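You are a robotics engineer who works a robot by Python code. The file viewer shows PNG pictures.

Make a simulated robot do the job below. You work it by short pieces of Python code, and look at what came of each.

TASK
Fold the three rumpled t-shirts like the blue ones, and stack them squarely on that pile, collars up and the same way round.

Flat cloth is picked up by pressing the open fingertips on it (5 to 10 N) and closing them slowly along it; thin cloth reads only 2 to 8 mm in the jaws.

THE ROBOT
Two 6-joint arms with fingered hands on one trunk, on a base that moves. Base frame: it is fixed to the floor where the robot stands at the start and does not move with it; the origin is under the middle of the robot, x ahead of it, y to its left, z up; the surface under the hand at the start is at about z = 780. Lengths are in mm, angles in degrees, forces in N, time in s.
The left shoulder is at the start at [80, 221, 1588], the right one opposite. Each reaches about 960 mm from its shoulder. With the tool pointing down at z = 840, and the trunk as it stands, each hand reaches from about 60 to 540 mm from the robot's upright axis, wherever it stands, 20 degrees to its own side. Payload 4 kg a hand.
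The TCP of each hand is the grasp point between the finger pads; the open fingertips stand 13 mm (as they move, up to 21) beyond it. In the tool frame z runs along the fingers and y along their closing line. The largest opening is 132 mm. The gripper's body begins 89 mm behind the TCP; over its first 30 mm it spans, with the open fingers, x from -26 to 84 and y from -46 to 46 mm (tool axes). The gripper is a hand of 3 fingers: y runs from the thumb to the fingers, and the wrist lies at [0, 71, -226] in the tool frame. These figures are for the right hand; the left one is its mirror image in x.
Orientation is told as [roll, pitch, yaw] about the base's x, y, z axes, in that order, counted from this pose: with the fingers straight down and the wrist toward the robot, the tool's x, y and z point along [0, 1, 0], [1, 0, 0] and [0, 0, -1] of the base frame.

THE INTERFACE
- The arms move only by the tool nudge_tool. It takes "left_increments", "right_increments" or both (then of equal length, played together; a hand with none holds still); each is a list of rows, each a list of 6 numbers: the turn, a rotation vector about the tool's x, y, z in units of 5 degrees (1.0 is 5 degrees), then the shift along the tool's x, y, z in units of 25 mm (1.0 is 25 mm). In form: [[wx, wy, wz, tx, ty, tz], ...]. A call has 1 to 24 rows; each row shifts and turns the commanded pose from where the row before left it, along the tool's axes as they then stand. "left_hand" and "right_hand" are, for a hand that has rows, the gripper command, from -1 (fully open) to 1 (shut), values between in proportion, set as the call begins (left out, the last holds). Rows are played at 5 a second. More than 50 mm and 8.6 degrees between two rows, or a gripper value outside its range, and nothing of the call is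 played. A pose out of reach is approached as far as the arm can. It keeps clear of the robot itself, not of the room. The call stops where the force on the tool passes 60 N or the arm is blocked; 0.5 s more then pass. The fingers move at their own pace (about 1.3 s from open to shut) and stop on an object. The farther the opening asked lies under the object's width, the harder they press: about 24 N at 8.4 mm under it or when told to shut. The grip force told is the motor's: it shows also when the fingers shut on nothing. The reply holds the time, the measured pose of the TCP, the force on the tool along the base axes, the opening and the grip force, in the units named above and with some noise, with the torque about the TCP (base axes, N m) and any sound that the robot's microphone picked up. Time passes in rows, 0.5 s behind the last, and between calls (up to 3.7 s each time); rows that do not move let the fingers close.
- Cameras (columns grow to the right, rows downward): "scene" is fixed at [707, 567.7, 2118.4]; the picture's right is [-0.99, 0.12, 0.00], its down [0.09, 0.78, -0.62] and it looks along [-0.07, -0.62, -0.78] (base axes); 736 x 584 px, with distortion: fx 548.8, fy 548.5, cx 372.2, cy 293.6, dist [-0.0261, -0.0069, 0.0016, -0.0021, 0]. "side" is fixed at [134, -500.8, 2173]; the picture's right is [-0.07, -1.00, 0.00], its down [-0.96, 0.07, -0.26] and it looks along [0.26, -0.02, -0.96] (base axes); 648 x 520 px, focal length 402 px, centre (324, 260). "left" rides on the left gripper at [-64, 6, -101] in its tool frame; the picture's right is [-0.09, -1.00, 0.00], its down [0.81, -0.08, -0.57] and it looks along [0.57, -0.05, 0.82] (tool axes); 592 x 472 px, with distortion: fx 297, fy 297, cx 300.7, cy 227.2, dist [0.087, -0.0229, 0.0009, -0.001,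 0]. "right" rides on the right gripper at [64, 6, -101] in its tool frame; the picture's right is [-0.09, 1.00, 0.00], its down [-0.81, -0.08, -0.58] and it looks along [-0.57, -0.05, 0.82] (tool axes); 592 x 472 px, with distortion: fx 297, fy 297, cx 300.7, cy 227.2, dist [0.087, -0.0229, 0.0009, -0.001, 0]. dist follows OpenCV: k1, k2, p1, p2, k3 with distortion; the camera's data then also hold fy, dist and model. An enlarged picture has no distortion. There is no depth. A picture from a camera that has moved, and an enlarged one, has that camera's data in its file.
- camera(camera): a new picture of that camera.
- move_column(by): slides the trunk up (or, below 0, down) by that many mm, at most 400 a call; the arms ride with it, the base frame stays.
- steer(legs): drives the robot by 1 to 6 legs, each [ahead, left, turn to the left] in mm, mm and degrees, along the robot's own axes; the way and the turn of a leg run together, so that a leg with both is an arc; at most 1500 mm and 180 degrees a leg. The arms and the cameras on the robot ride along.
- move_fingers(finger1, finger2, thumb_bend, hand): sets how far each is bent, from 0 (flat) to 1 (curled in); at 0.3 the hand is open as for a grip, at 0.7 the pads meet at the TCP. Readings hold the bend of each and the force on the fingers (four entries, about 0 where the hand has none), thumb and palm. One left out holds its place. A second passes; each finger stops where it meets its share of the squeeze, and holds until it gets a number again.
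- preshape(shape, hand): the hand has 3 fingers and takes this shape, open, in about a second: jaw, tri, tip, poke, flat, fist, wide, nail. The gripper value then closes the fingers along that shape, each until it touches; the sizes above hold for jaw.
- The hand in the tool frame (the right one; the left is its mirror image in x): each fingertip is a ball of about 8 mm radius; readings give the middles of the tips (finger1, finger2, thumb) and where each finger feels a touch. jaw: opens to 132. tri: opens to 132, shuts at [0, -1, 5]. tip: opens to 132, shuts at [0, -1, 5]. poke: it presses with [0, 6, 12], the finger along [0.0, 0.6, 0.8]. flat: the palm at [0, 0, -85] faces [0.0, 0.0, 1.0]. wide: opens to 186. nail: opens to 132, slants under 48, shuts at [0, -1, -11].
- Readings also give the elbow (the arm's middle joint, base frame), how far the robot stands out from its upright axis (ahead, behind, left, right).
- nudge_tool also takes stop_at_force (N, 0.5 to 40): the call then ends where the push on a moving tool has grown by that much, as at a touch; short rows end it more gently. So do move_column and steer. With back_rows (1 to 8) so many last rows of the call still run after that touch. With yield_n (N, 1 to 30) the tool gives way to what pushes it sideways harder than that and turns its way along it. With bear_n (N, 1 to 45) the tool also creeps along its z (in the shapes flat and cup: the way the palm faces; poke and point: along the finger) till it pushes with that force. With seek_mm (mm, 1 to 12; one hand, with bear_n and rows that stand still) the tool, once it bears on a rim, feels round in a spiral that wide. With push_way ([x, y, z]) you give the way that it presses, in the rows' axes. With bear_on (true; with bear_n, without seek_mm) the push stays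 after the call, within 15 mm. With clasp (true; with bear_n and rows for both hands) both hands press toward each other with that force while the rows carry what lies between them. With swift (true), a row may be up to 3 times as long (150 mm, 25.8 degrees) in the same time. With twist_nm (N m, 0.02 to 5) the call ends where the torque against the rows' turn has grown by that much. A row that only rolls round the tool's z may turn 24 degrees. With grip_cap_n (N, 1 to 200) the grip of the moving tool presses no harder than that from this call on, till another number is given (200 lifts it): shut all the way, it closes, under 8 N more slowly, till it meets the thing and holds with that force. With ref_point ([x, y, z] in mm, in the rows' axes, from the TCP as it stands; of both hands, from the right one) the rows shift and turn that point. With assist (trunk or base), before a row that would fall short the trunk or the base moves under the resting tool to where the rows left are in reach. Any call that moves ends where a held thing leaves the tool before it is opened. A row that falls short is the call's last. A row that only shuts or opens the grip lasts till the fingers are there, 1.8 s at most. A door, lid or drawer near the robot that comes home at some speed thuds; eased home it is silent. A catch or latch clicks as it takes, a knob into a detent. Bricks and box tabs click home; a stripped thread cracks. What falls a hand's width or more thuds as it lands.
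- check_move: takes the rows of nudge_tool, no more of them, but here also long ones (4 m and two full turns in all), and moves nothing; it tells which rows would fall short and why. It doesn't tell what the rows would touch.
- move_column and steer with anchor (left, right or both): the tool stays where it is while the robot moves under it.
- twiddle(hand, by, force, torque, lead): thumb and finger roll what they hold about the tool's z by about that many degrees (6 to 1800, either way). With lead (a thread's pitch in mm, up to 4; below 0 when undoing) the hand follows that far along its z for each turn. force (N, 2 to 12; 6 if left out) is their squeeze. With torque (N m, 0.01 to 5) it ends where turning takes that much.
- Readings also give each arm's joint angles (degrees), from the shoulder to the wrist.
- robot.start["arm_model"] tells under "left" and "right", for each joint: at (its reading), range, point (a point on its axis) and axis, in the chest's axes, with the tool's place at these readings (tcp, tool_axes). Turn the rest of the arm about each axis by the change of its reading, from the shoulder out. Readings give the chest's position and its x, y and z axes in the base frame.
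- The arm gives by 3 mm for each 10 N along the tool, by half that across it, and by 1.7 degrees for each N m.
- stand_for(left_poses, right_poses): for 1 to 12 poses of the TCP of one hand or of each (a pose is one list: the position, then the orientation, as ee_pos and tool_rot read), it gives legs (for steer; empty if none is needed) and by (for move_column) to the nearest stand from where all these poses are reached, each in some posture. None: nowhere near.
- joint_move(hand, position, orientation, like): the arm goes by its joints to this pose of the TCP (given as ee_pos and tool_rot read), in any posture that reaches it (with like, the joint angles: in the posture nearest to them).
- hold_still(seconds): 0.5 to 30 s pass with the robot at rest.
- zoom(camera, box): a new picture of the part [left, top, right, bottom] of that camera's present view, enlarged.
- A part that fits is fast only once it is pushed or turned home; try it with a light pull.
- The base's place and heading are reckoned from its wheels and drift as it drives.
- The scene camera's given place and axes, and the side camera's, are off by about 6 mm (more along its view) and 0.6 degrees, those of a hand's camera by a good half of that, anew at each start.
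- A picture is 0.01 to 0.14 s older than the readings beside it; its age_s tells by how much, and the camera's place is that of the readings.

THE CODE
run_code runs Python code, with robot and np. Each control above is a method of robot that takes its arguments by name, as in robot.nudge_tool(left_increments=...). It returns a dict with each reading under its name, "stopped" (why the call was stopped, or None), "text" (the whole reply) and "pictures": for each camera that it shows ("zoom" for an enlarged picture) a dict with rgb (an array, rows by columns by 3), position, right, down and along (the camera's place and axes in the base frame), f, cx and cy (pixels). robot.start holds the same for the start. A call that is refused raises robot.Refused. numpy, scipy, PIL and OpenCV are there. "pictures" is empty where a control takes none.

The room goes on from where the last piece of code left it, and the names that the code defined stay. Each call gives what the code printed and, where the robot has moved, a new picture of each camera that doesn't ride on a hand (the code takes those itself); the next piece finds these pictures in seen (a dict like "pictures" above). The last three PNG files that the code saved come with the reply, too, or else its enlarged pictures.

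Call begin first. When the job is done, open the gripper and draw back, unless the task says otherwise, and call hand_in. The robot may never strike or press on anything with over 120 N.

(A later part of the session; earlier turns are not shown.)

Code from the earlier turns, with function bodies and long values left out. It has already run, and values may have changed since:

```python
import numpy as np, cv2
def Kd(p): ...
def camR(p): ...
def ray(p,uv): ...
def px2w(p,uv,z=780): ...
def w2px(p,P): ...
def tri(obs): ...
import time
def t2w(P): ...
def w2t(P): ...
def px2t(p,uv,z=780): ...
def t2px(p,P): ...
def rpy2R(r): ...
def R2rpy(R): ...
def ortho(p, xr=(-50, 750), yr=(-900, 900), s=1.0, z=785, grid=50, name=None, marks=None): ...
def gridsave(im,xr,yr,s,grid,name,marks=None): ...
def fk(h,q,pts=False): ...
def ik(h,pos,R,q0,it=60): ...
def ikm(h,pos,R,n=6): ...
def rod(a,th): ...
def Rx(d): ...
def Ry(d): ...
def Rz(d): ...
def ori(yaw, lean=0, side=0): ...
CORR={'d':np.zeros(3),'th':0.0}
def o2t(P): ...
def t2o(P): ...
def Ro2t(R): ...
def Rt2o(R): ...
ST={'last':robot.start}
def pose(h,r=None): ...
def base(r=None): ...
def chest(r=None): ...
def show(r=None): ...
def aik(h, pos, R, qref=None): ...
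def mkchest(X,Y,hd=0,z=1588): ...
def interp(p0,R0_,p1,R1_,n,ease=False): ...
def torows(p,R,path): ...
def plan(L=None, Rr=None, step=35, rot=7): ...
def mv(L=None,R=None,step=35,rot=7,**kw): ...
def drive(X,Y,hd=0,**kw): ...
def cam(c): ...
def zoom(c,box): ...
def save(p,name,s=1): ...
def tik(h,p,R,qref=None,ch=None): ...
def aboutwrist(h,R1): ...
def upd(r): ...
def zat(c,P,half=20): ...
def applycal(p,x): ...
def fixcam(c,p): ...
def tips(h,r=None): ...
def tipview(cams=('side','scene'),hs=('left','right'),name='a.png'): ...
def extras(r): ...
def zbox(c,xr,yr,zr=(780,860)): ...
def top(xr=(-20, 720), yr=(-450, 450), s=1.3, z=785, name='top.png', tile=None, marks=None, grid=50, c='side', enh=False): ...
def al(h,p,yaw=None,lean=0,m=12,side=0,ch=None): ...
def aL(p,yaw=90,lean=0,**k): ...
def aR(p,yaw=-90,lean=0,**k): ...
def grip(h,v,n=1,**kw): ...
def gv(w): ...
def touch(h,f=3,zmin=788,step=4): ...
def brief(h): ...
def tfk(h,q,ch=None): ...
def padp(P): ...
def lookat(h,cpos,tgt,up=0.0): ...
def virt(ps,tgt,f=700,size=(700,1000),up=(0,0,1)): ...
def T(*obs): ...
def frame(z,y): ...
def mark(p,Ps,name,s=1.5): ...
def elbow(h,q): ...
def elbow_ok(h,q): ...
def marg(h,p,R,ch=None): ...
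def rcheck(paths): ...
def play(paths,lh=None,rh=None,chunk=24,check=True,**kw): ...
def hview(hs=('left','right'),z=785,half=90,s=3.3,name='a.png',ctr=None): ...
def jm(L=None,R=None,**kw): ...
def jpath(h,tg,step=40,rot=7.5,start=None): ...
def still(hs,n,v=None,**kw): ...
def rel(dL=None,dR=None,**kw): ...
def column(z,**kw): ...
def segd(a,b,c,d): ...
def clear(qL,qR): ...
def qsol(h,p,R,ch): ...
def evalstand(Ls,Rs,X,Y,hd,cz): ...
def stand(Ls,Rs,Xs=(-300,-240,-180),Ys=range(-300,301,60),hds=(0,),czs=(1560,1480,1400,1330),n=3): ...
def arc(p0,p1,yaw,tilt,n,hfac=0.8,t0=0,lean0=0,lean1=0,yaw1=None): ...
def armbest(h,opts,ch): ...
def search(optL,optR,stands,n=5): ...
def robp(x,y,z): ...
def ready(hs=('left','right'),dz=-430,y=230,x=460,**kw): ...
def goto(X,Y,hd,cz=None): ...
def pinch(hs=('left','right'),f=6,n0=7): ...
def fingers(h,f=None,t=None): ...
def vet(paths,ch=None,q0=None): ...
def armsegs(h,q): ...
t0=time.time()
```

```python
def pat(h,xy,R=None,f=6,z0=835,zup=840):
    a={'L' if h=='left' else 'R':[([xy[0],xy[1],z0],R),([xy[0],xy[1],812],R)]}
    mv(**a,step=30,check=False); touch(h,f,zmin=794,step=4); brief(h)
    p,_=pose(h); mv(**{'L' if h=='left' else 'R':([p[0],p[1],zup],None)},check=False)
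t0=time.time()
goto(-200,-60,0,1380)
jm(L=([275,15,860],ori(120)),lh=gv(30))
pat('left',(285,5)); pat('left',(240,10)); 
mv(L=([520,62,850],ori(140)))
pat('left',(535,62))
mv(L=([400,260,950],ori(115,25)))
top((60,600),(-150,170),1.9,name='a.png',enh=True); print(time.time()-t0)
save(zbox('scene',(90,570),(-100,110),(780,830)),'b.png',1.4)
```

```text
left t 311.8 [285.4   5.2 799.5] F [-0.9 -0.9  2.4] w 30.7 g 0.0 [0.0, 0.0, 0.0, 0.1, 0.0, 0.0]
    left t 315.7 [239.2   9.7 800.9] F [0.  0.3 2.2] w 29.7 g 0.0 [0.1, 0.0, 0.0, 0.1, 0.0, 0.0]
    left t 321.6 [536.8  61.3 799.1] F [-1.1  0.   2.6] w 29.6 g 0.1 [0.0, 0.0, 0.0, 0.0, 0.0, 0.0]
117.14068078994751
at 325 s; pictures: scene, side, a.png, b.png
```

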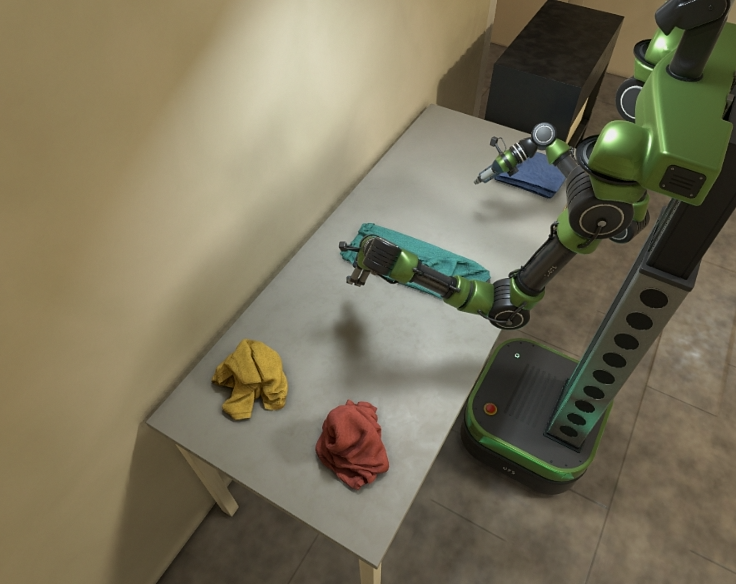

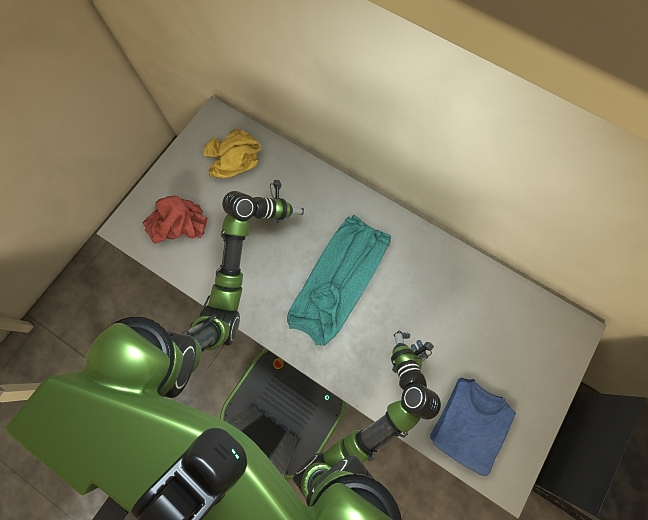

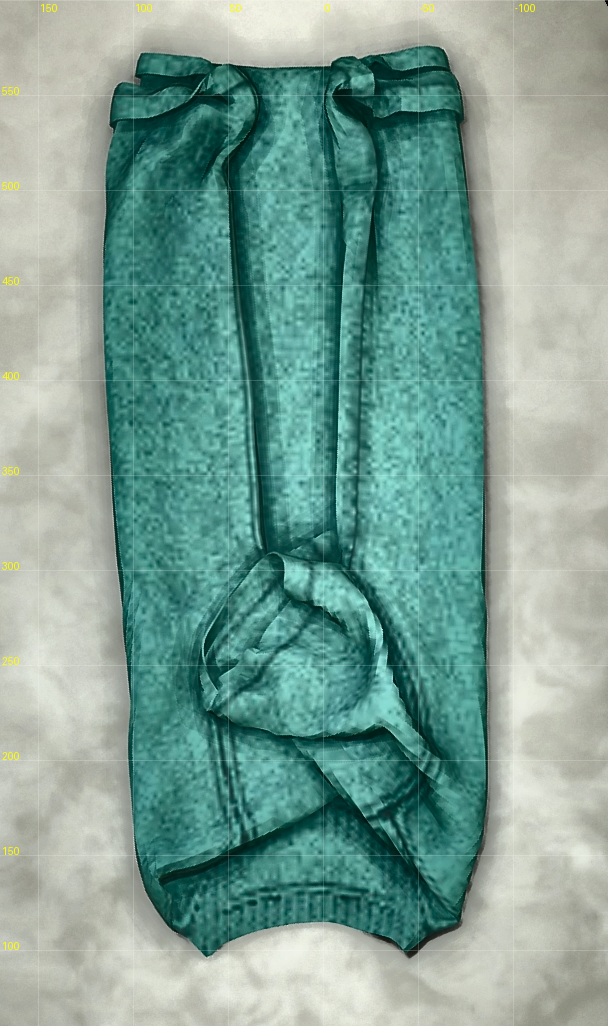

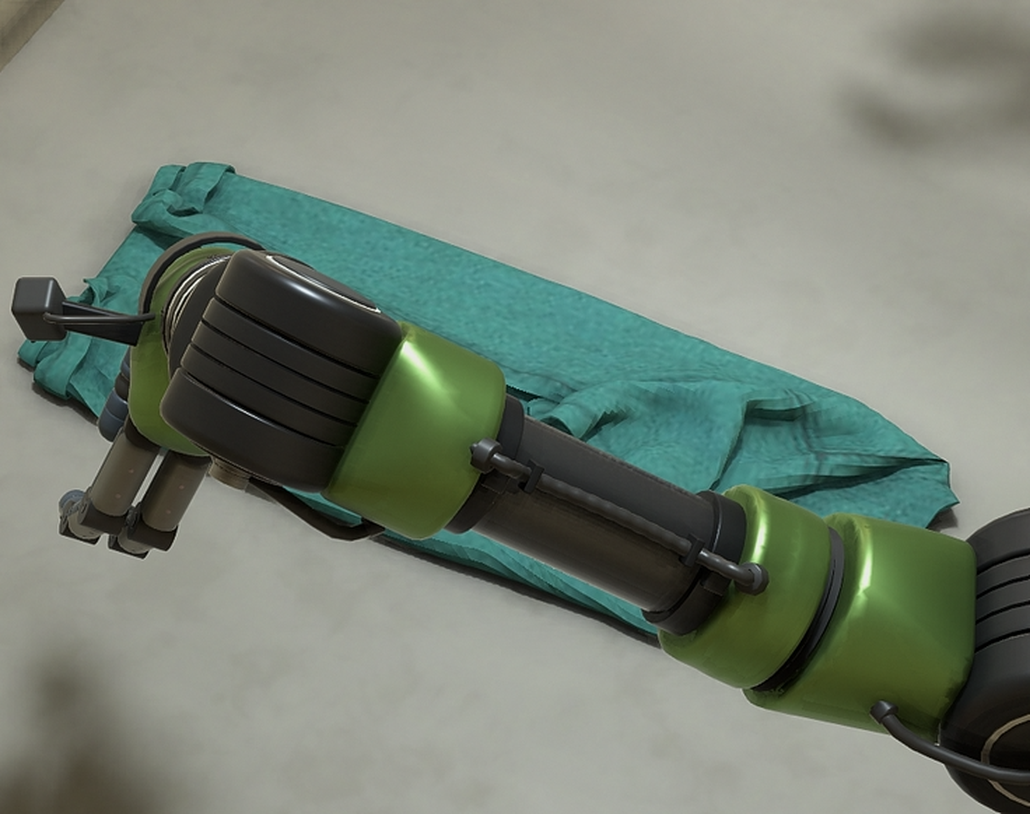

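```python
def halfarc(x0,x1,Y,yaw,z0=797,z1=822,lean1=55,n=18,hfac=0.8,yaw1=None,Y1=None):
    out=[]; d=(x0-x1)/2
    for i in range(n+1):
        a=np.pi*i/n; s=0.5-0.5*np.cos(a); u=i/n
        out.append((np.array([x0+(x1-x0)*s,Y+((Y if Y1 is None else Y1)-Y)*s,z0+(z1-z0)*s+hfac*d*np.sin(a)]),ori(yaw+((yaw if yaw1 is None else yaw1)-yaw)*u,lean1*u)))
    return out
for yw in(150,160,135):
  HL=halfarc(556,140,80,yw); HR=halfarc(556,140,-44,-yw)
  for cz in(1420,1350):
    print(yw,cz,np.round(evalstand(HL[:8],HR[:8],-170,18,0,cz)),np.round(evalstand(HL[11:],HR[11:],-312,18,0,cz)),np.round(evalstand(HL[11:],HR[11:],-380,18,0,cz)))
```

```text
150 1420 [ 8. 40.] [-1  0] [-1  0]
150 1350 [ 7. 40.] [-1  0] [-1  0]
160 1420 [-1  0] [-1  0] [-1  0]
160 1350 [-1  0] [-1  0] [-1  0]
135 1420 [-1  0] [-1  0] [-1  0]
135 1350 [24. 40.] [-1  0] [-1  0]
at 325 s; pictures: none, as the robot has not moved
```

```python
def dump(h,path,X,Y,hd,cz):
    ch=(np.array([X,Y,cz])+Rz(hd)@np.array([8,0,0.]),Rz(hd))
    for p,R in path:
        s=[o for o in tik(h,p,R,None,ch) if o[0][5]<0]
        print('  ',p.round(),(s[0][0].round().astype(int)[[0,1,3,4,5,6]],round(s[0][1]),elbow(h,s[0][0]).round()) if s else None)
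for yw in(135,):
    HR=halfarc(556,140,-44,-yw)
    dump('right',HR[:8:2],-170,18,0,1350); dump('right',HR[11::2]+HR[-1:],-380,18,0,1350)
HR=halfarc(556,140,-44,150)
dump('right',HR[:8:2],-170,18,0,1350); dump('right',HR[11::2]+HR[-1:],-380,18,0,1350)
```

```text
[556. -44. 797.] (array([-10,  39,  48,  26, -55, 136]), 36, array([ 334., -173., -268.]))
   [543. -44. 855.] (array([-11,  31,  70,  23, -62, 141]), 31, array([ 295., -178., -302.]))
   [507. -44. 907.] (array([-12,  23,  90,  20, -68, 144]), 28, array([ 251., -182., -330.]))
   [452. -44. 947.] (array([-14,  14, 109,  17, -71, 147]), 25, array([ 197., -189., -354.]))
   [277. -44. 970.] (array([-15,  11, 110,  16, -56, 140]), 32, array([ 180., -193., -360.]))
   [214. -44. 945.] (array([-18,  -2, 118,  14, -44, 139]), 29, array([  96., -214., -376.]))
   [168. -44. 904.] (array([-22, -14, 118,  12, -27, 137]), 29, array([  28., -240., -373.]))
   [143. -44. 851.] (array([-25, -19, 110,  14,  -8, 132]), 37, array([  -4., -258., -367.]))
   [140. -44. 822.] (array([-26, -19, 104, 145,  -2,   0]), 19, array([  -4., -260., -366.]))
   [556. -44. 797.] (array([ -18,   41,   43,  -34,  -60, -121]), 41, array([ 337., -133., -255.]))
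   [543. -44. 855.] (array([ -20,   33,   66,  -34,  -68, -125]), 47, array([ 297., -142., -293.]))
   [507. -44. 907.] (array([ -22,   25,   87,  -35,  -75, -128]), 40, array([ 254., -150., -323.]))
   [452. -44. 947.] (array([ -25,   16,  105,  -39,  -79, -129]), 36, array([ 203., -161., -349.]))
   [277. -44. 970.] (array([ -26,   14,  105,  -48,  -66, -119]), 42, array([ 188., -166., -355.]))
   [214. -44. 945.] (array([ -31,    1,  113,  -58,  -62, -108]), 34, array([ 115., -197., -373.]))
   [168. -44. 904.] (array([-37,  -8, 112, -72, -59, -90]), 35, array([  62., -231., -376.]))
   [143. -44. 851.] (array([-41, -13, 104, -87, -60, -69]), 43, array([  41., -251., -374.]))
   [140. -44. 822.] (array([-42, -13,  97, -94, -61, -59]), 50, array([  41., -251., -374.]))
at 325 s; pictures: none, as the robot has not moved
```

```python
HL=halfarc(556,140,80,140,lean1=42,yaw1=125); HR=halfarc(556,140,-44,-140,lean1=42,yaw1=-125)
for cz in(1380,1350): print(cz,np.round(evalstand(HL[:8],HR[:8],-170,18,0,cz)),np.round(evalstand(HL[11:],HR[11:],-312,18,0,cz)),np.round(evalstand(HL[11:],HR[11:],-370,18,0,cz)))
t0=time.time()
goto(-170,18,0,1360)
jm(L=(HL[0][0]+[0,0,50],HL[0][1]),R=(HR[0][0]+[0,0,50],HR[0][1]),lh=gv(46),rh=gv(46)); show(); print(time.time()-t0)
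hview(z=790)
save(np.hstack([ST['camleft']['rgb'],ST['camright']['rgb']]),'b.png')
```

```text
1380 [25. 40.] [ 8. 40.] [13. 40.]
1350 [23. 40.] [13. 40.] [17. 40.]
t=330.6 stopped: None base [-173.5   24.3    0.2] chestz 1364.3
  left [556.9  79.7 847.2] rpy [ -0.  -0. 140.] F [ 0.1 -0.2 -0.8] w 46.0 g 0.0 q [-12  38  56  21 -59 146]
  right [556.9 -43.1 846.5] rpy [   0.    0. -140.] F [0.7 1.3 0.2] w 46.8 g 0.0 q [-10  38  57  22 -60 145]
7.462711811065674
at 331 s; pictures: scene, side, a.png, b.png
```

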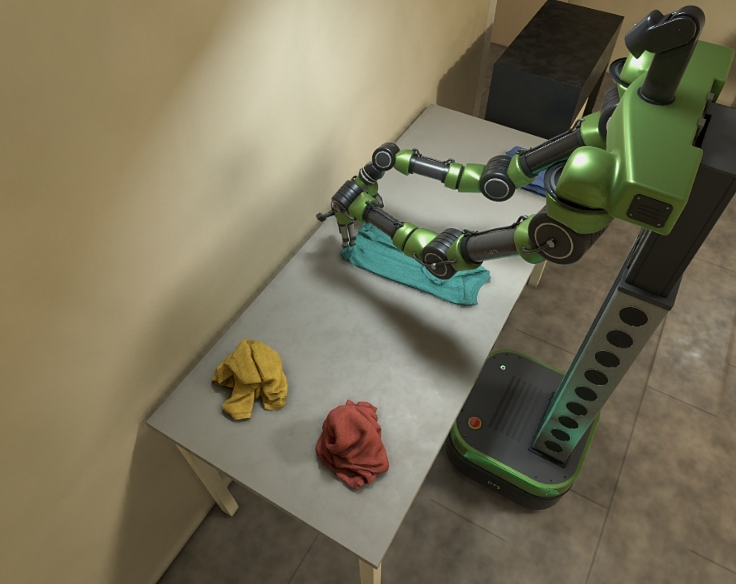

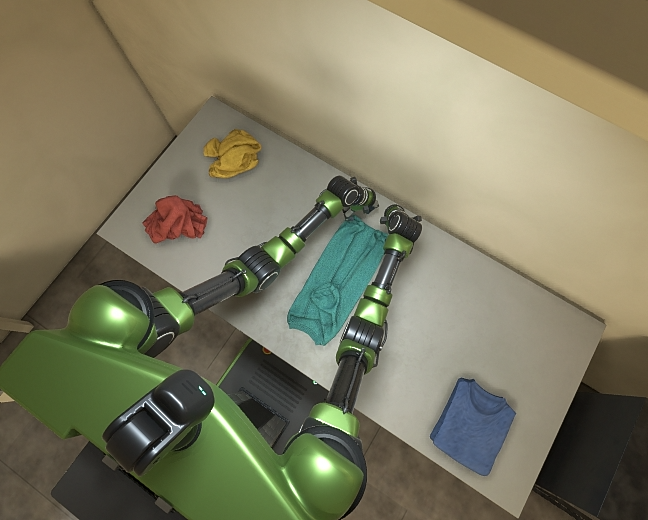

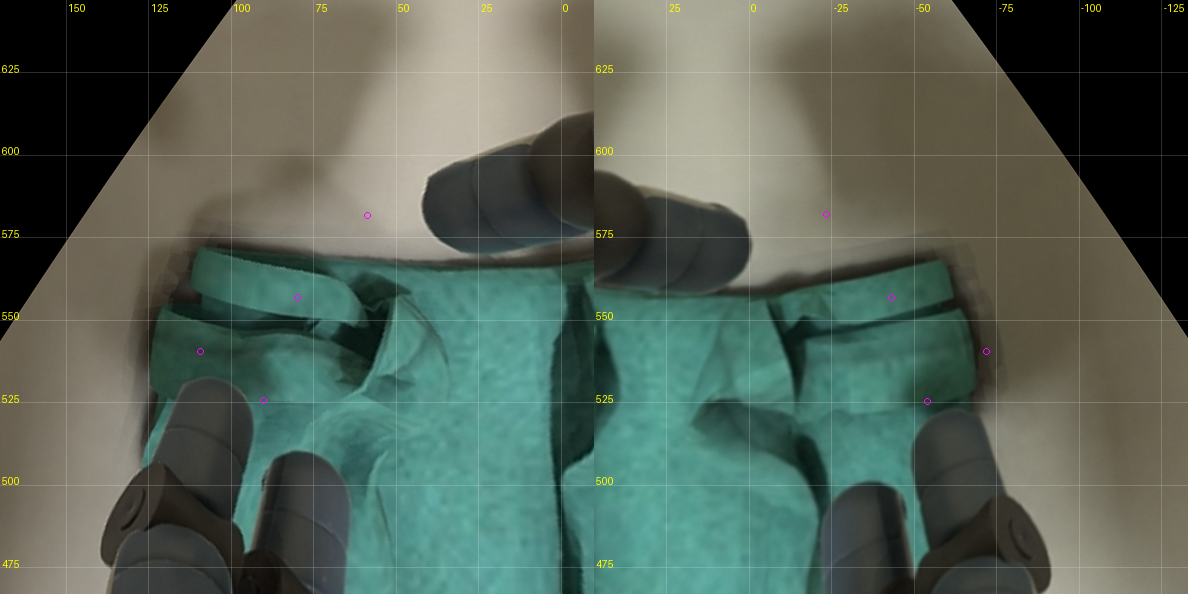

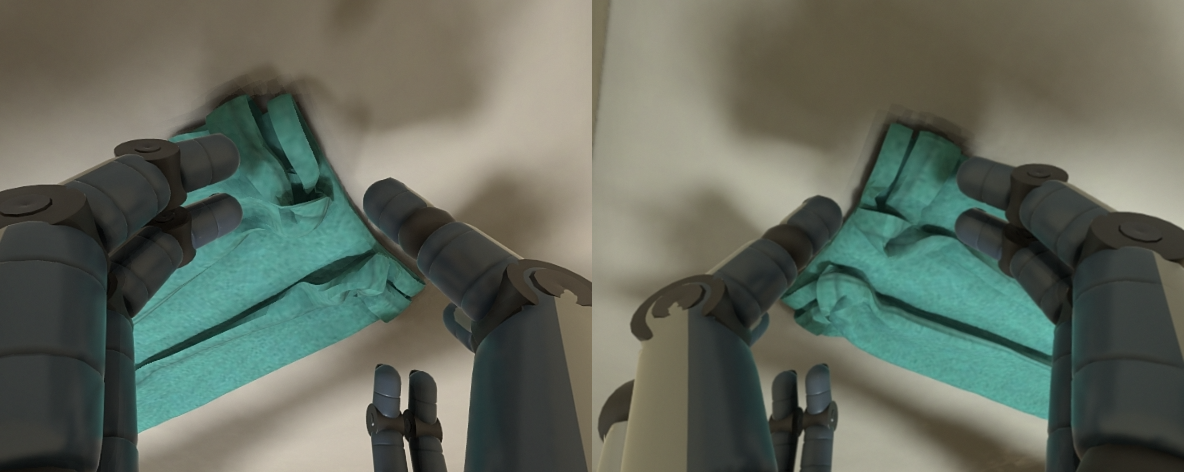

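```python
CORR['d']=CORR['d']+[4,-6,0]
t0=time.time()
mv(L=([555,77,803],None),R=([551,-41,803],None),step=20)
pinch()
save(np.hstack([cam('left')['rgb'],cam('right')['rgb']]),'b.png')
pL=pose('left')[0]; pR=pose('right')[0]
HL=halfarc(pL[0],150,pL[1],140,z0=pL[2],lean1=42,yaw1=125,Y1=70); HR=halfarc(pR[0],150,pR[1],-140,z0=pR[2],lean1=42,yaw1=-125,Y1=-50)
play({'left':HL[1:8],'right':HR[1:8]}); show()
b=base(); goto(b[0]-140,b[1]-3,b[2]); show(); print(time.time()-t0)
save(zbox('scene',(90,480),(-100,110),(780,980)),'a.png',1.2)
```

```text
left t 333.5 [555.4  77.6 798. ] F [-0.8 -0.2  4.7] w 46.7 g 0.1 [0.0, 0.1, 0.1, 0.0, 0.1, 0.0]
    right t 333.5 [553.5 -39.9 798.2] F [-0.2  0.6  5.3] w 46.7 g 0.1 [0.0, 0.1, 0.1, 0.0, 0.0, 0.0]
    left t 336.4 [555.5  77.9 798.2] F [-0.5  1.   5.1] w 0.0 g 23.7 [0.1, 0.0, 0.1, 0.0, 0.0, 0.1]
    right t 336.4 [553.4 -40.1 798. ] F [-0.3 -0.8  4.8] w 0.2 g 24.6 [0.0, 0.0, 0.0, 0.1, 0.1, 0.1]
t=338.6 stopped: None base [-169.5   18.3    0.2] chestz 1362.8
  left [421.2  74.6 955.6] rpy [-12.  11. 133.] F [0.6 0.2 0.3] w 0.0 g 23.9 q [-16  11 113  16 -73 148]
  right [419.5 -44.1 954.1] rpy [  12.   11. -133.] F [ 0.4 -0.1 -0.9] w 0.2 g 24.3 q [-16  10 113  16 -73 148]
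t=341.0 stopped: None base [-3.116e+02  1.360e+01  1.000e-01] chestz 1362.8
  left [283.3  71.8 954.5] rpy [-12.  11. 133.] F [-0.2 -0.2 -0.1] w 0.0 g 24.0 q [-16  11 113  16 -73 148]
  right [280.9 -46.8 953. ] rpy [  12.   11. -133.] F [-0.4 -0.5  0.3] w 0.2 g 24.4 q [-16  10 113  16 -73 148]
135.3959174156189
at 341 s; pictures: scene, side, b.png, a.png
```

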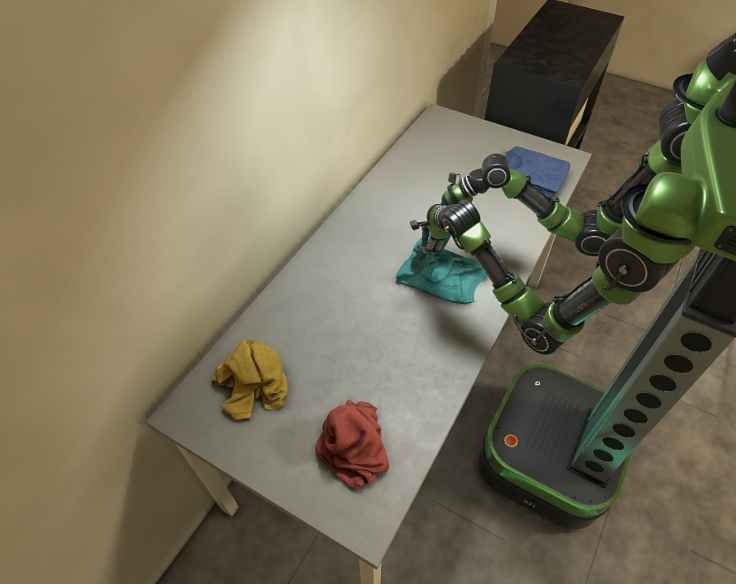

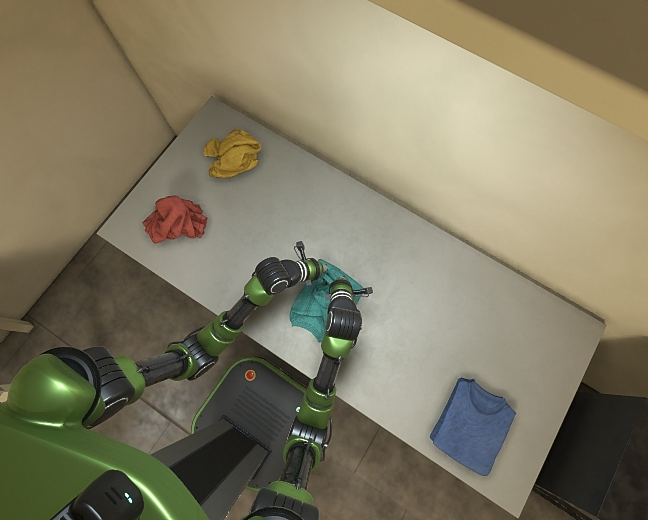

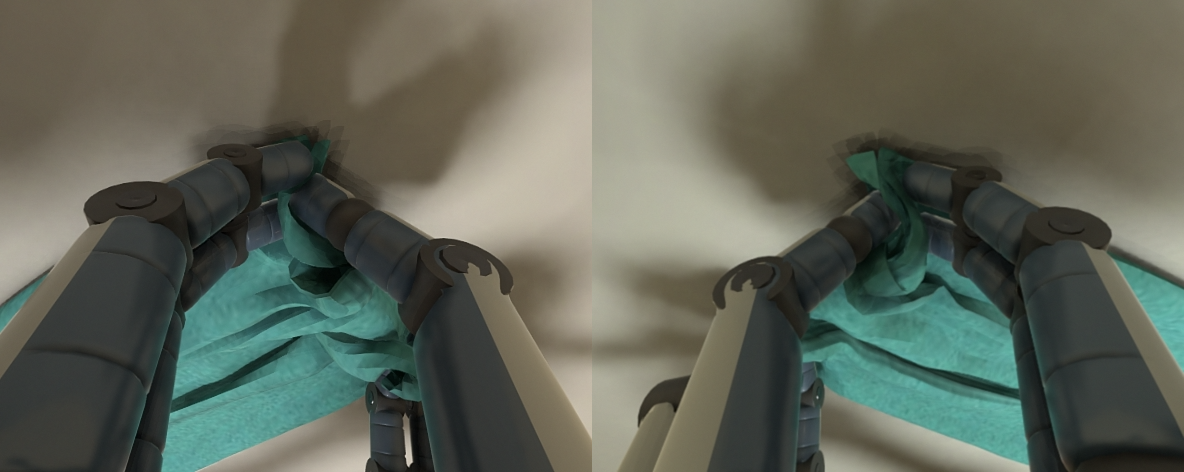

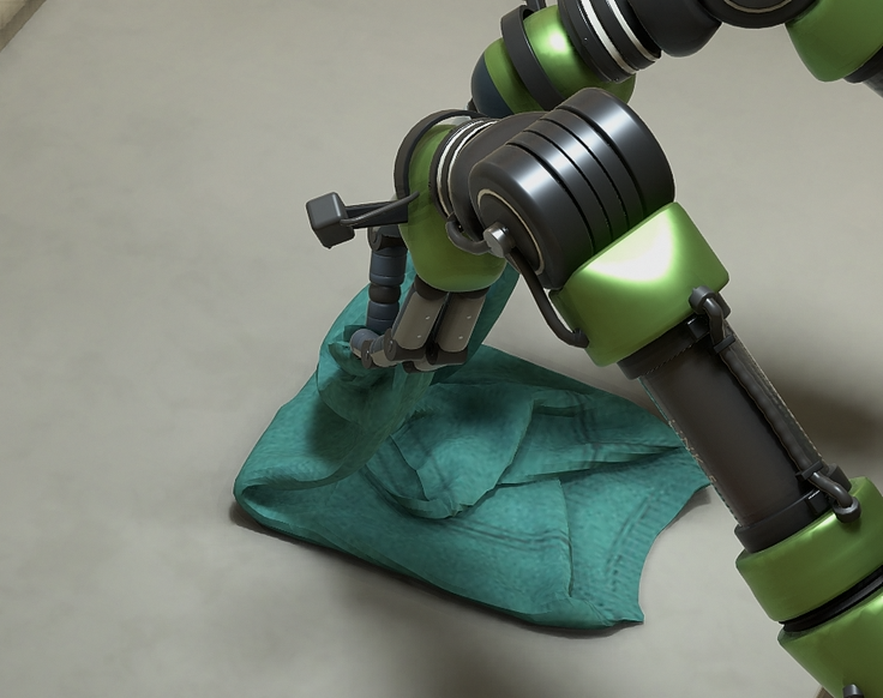

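```python
t0=time.time()
HL=halfarc(555,160,77,140,z0=798,lean1=42,yaw1=125,Y1=70); HR=halfarc(553,160,-41,-140,z0=798,lean1=42,yaw1=-125,Y1=-52)
mv(L=HL[12:],R=HR[12:],step=36,rot=8); show(); print(time.time()-t0)
top((40,400),(-150,170),2.4,name='a.png',enh=True,z=795)
save(zbox('scene',(80,380),(-100,110),(780,830)),'b.png',1.2)
save(np.hstack([cam('left')['rgb'],cam('right')['rgb']]),'c.png')
```

```text
t=343.1 stopped: None base [-3.115e+02  1.370e+01  1.000e-01] chestz 1362.8
  left [157.9  71.1 821. ] rpy [-36.  22. 117.] F [ 0.4 -0.1  0.7] w 0.0 g 24.4 q [-27 -23 113  19 -20 125]
  right [158.9 -53.8 823.5] rpy [  36.   23. -118.] F [0.6 0.4 0.5] w 0.2 g 23.7 q [-25 -24 113  23 -20 120]
29.163598775863647
at 343 s; pictures: scene, side, a.png, b.png, c.png
```

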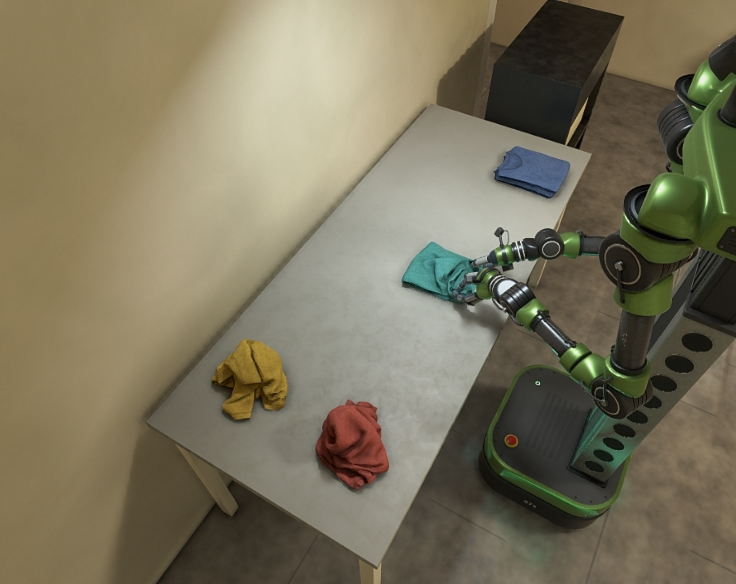

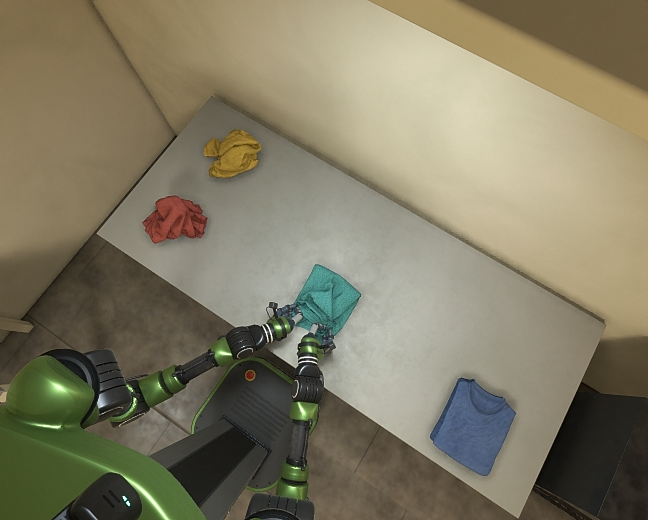

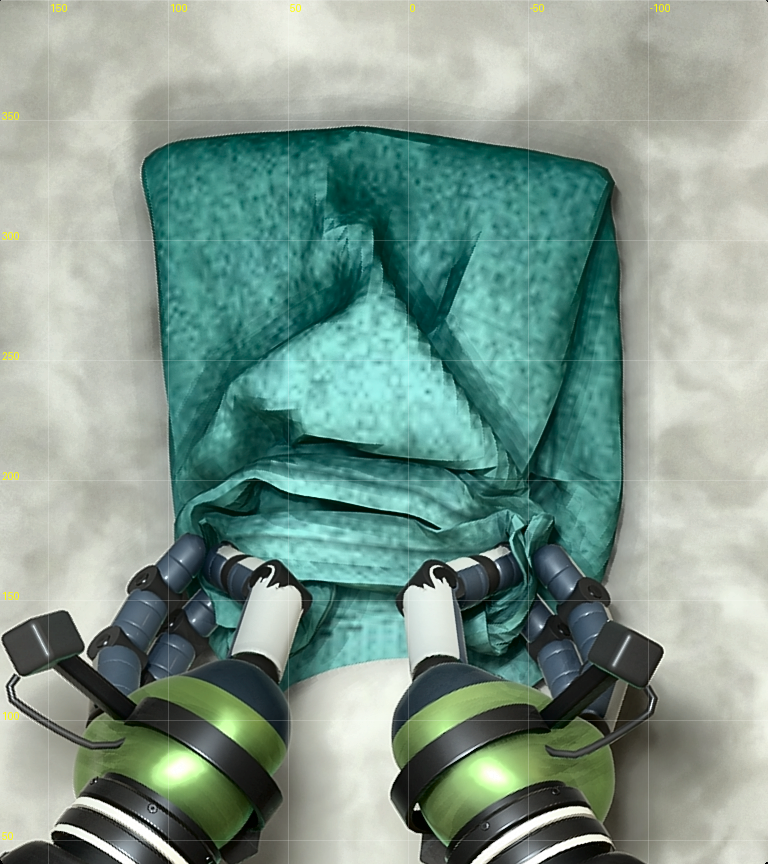

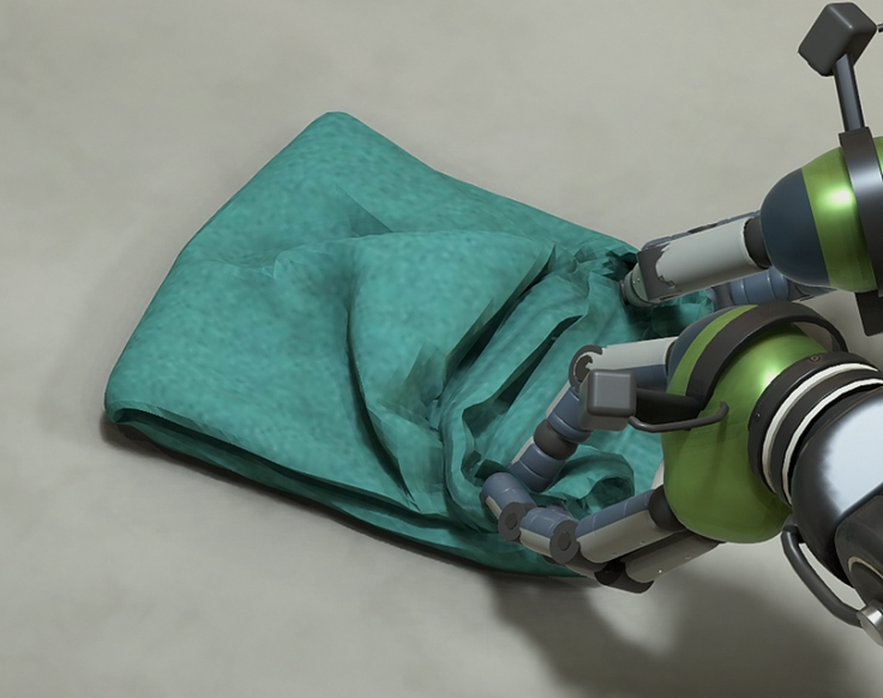

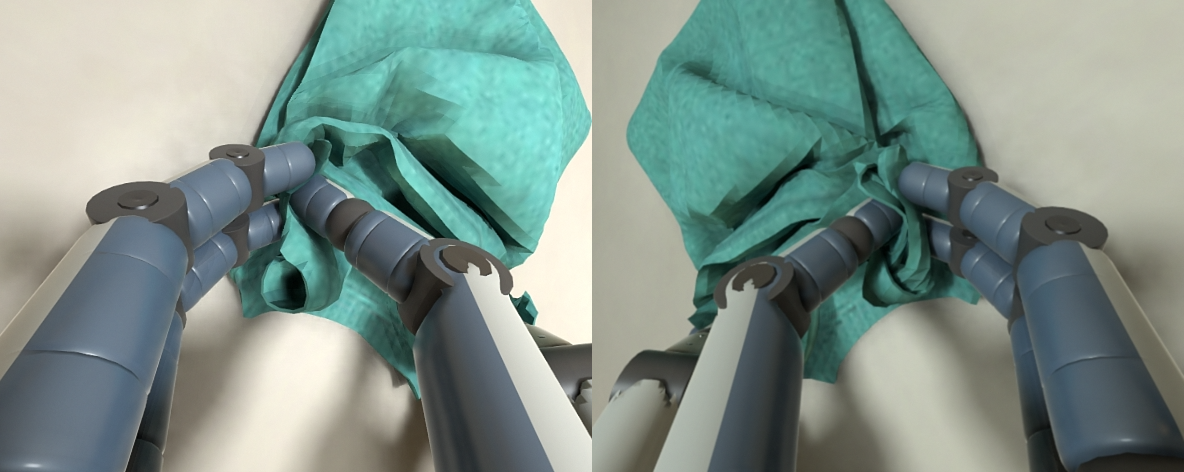

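```python
t0=time.time()
mv(L=[([185,80,885],ori(128,35)),([182,92,880],ori(135,38,-8)),([160,90,845],ori(135,42,-12))],R=[([185,-60,885],ori(-128,35)),([182,-72,880],ori(-135,38,8)),([160,-74,845],ori(-135,42,12))],step=20,rot=6); show(); print(time.time()-t0)
top((40,400),(-150,170),2.4,name='a.png',enh=True,z=800)
save(zbox('scene',(80,380),(-100,110),(780,830)),'b.png',1.2)
```

```text
t=345.6 stopped: None base [-3.115e+02  1.370e+01  1.000e-01] chestz 1362.8
  left [161.1  88.7 846.9] rpy [-26.  36. 122.] F [ 0.4 -1.3  0.3] w 0.0 g 23.9 q [-13 -25 115  66 -26  90]
  right [161.1 -73.4 845.5] rpy [  26.   35. -122.] F [ 0.2  0.5 -0.6] w 0.2 g 23.4 q [-11 -26 115  68 -29  88]
34.69936013221741
at 346 s; pictures: scene, side, a.png, b.png
```

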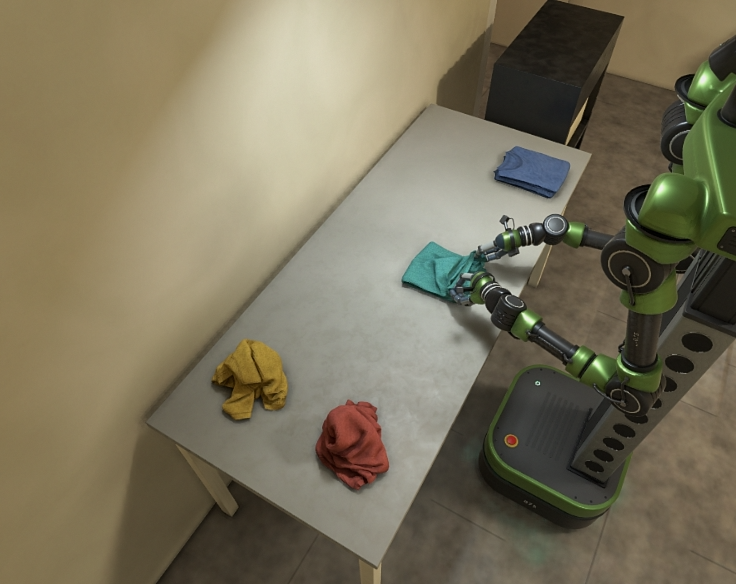

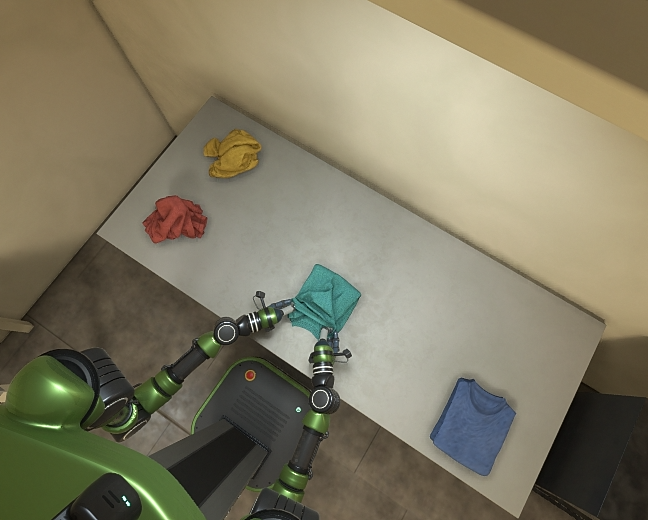

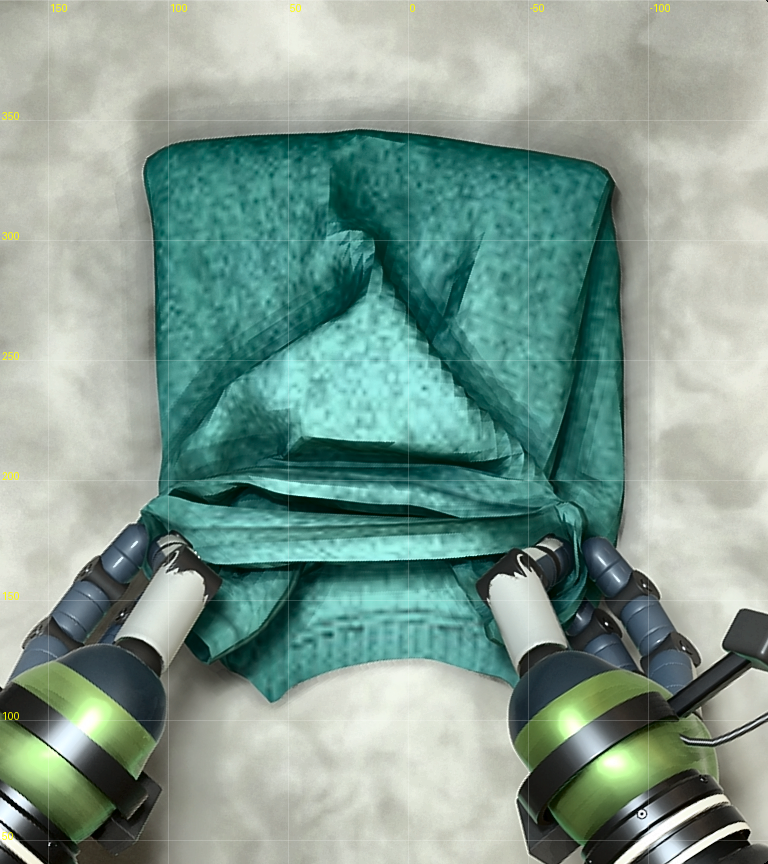

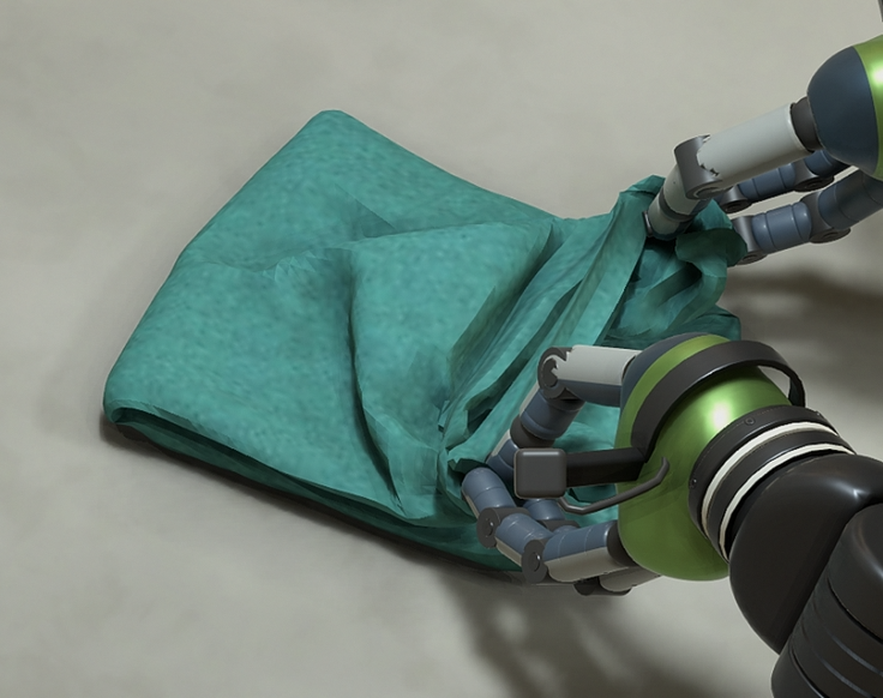

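```python
t0=time.time()
mv(L=[([200,90,930],ori(135,35,-8)),([290,92,1000],ori(135,25,-5))],R=[([200,-72,930],ori(-135,35,8)),([290,-70,1000],ori(-135,25,5))],step=28,rot=6); show(); print(time.time()-t0)
save(zbox('scene',(200,400),(-100,110),(780,1010)),'b.png',1.2)
save(np.hstack([cam('left')['rgb'],cam('right')['rgb']]),'c.png')
save(zbox('side',(200,400),(-100,110),(780,1010)),'a.png',1.2)
```

```text
t=348.0 stopped: None base [-3.115e+02  1.370e+01  1.000e-01] chestz 1363.0
  left [ 289.2   92.  1000.5] rpy [-15.  21. 131.] F [-0.4 -0.6  0.3] w 0.0 g 24.1 q [-11   8 120  24 -70 143]
  right [289.2 -68.6 998.9] rpy [  15.   21. -131.] F [-0.3  0.5 -0.3] w 0.2 g 23.7 q [-10   8 120  24 -70 143]
31.950262546539307
at 348 s; pictures: scene, side, b.png, c.png, a.png
```

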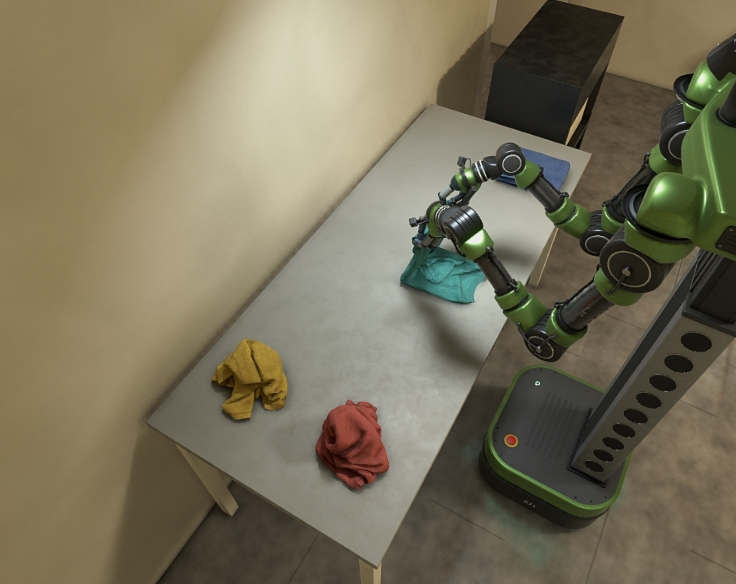

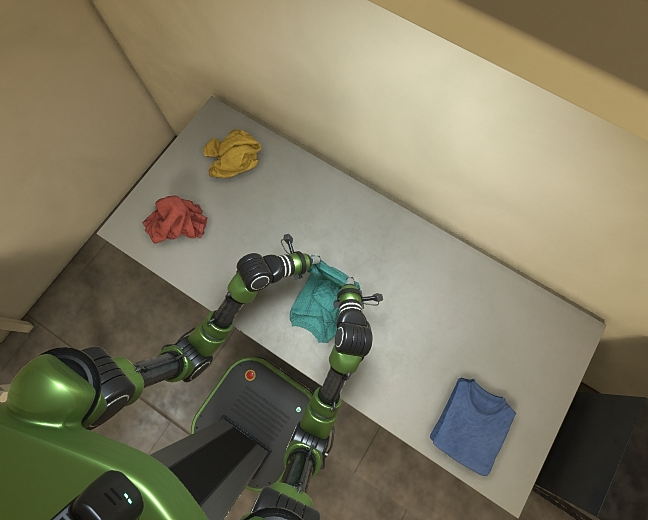

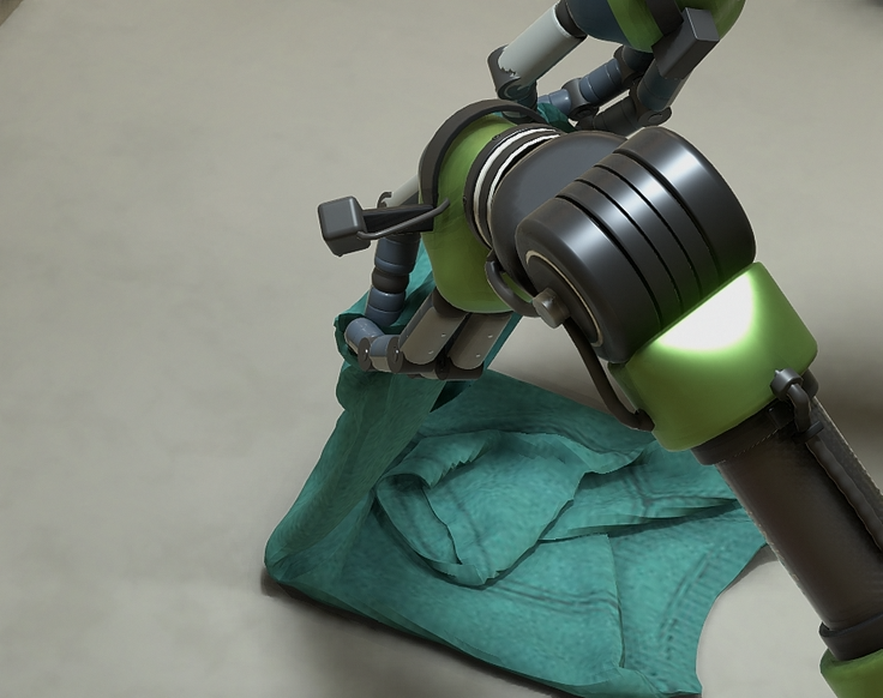

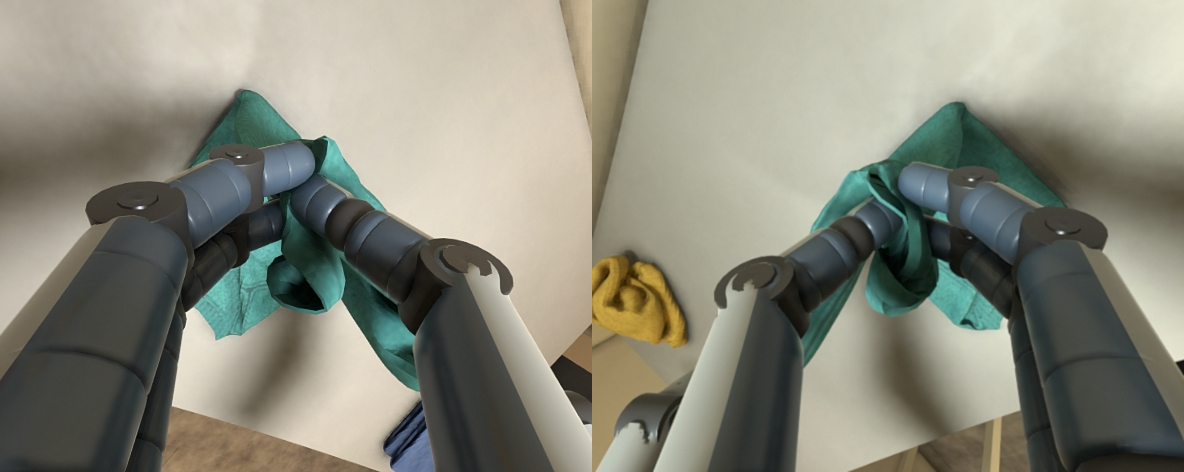

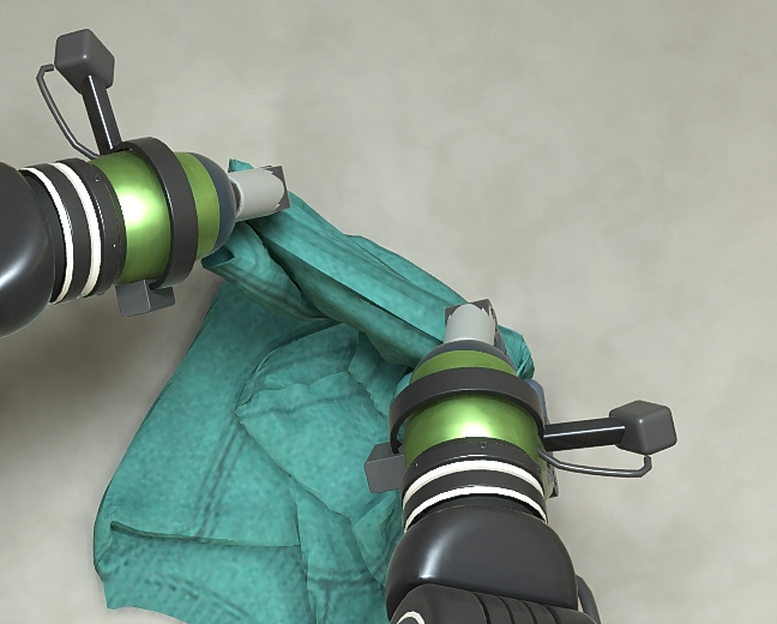

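```python
t0=time.time()
A_=[(70,28),(52,33),(35,38),(20,42),(9,44)]
mv(L=[([340-197*np.cos(np.radians(a)),90-(70-a)/20,795+200*np.sin(np.radians(a))],ori(135,l,-10)) for a,l in A_],R=[([340-197*np.cos(np.radians(a)),-71-(70-a)/30,795+200*np.sin(np.radians(a))],ori(-135,l,10)) for a,l in A_],step=24,rot=6); show(); print(time.time()-t0)
top((40,400),(-150,170),2.4,name='a.png',enh=True,z=800)
save(zbox('scene',(80,380),(-100,110),(780,830)),'b.png',1.2)
```

```text
t=351.3 stopped: None base [-3.115e+02  1.370e+01  1.000e-01] chestz 1363.0
  left [144.5  86.6 827.3] rpy [-29.  35. 121.] F [ 1.5  0.1 -0.1] w 0.0 g 24.0 q [-17 -27 112  74 -20  79]
  right [143.6 -74.9 827.1] rpy [  30.   36. -121.] F [-0.3  0.7 -0.3] w 0.2 g 23.8 q [-13 -28 113  77 -23  76]
31.199542760849
at 351 s; pictures: scene, side, a.png, b.png
```

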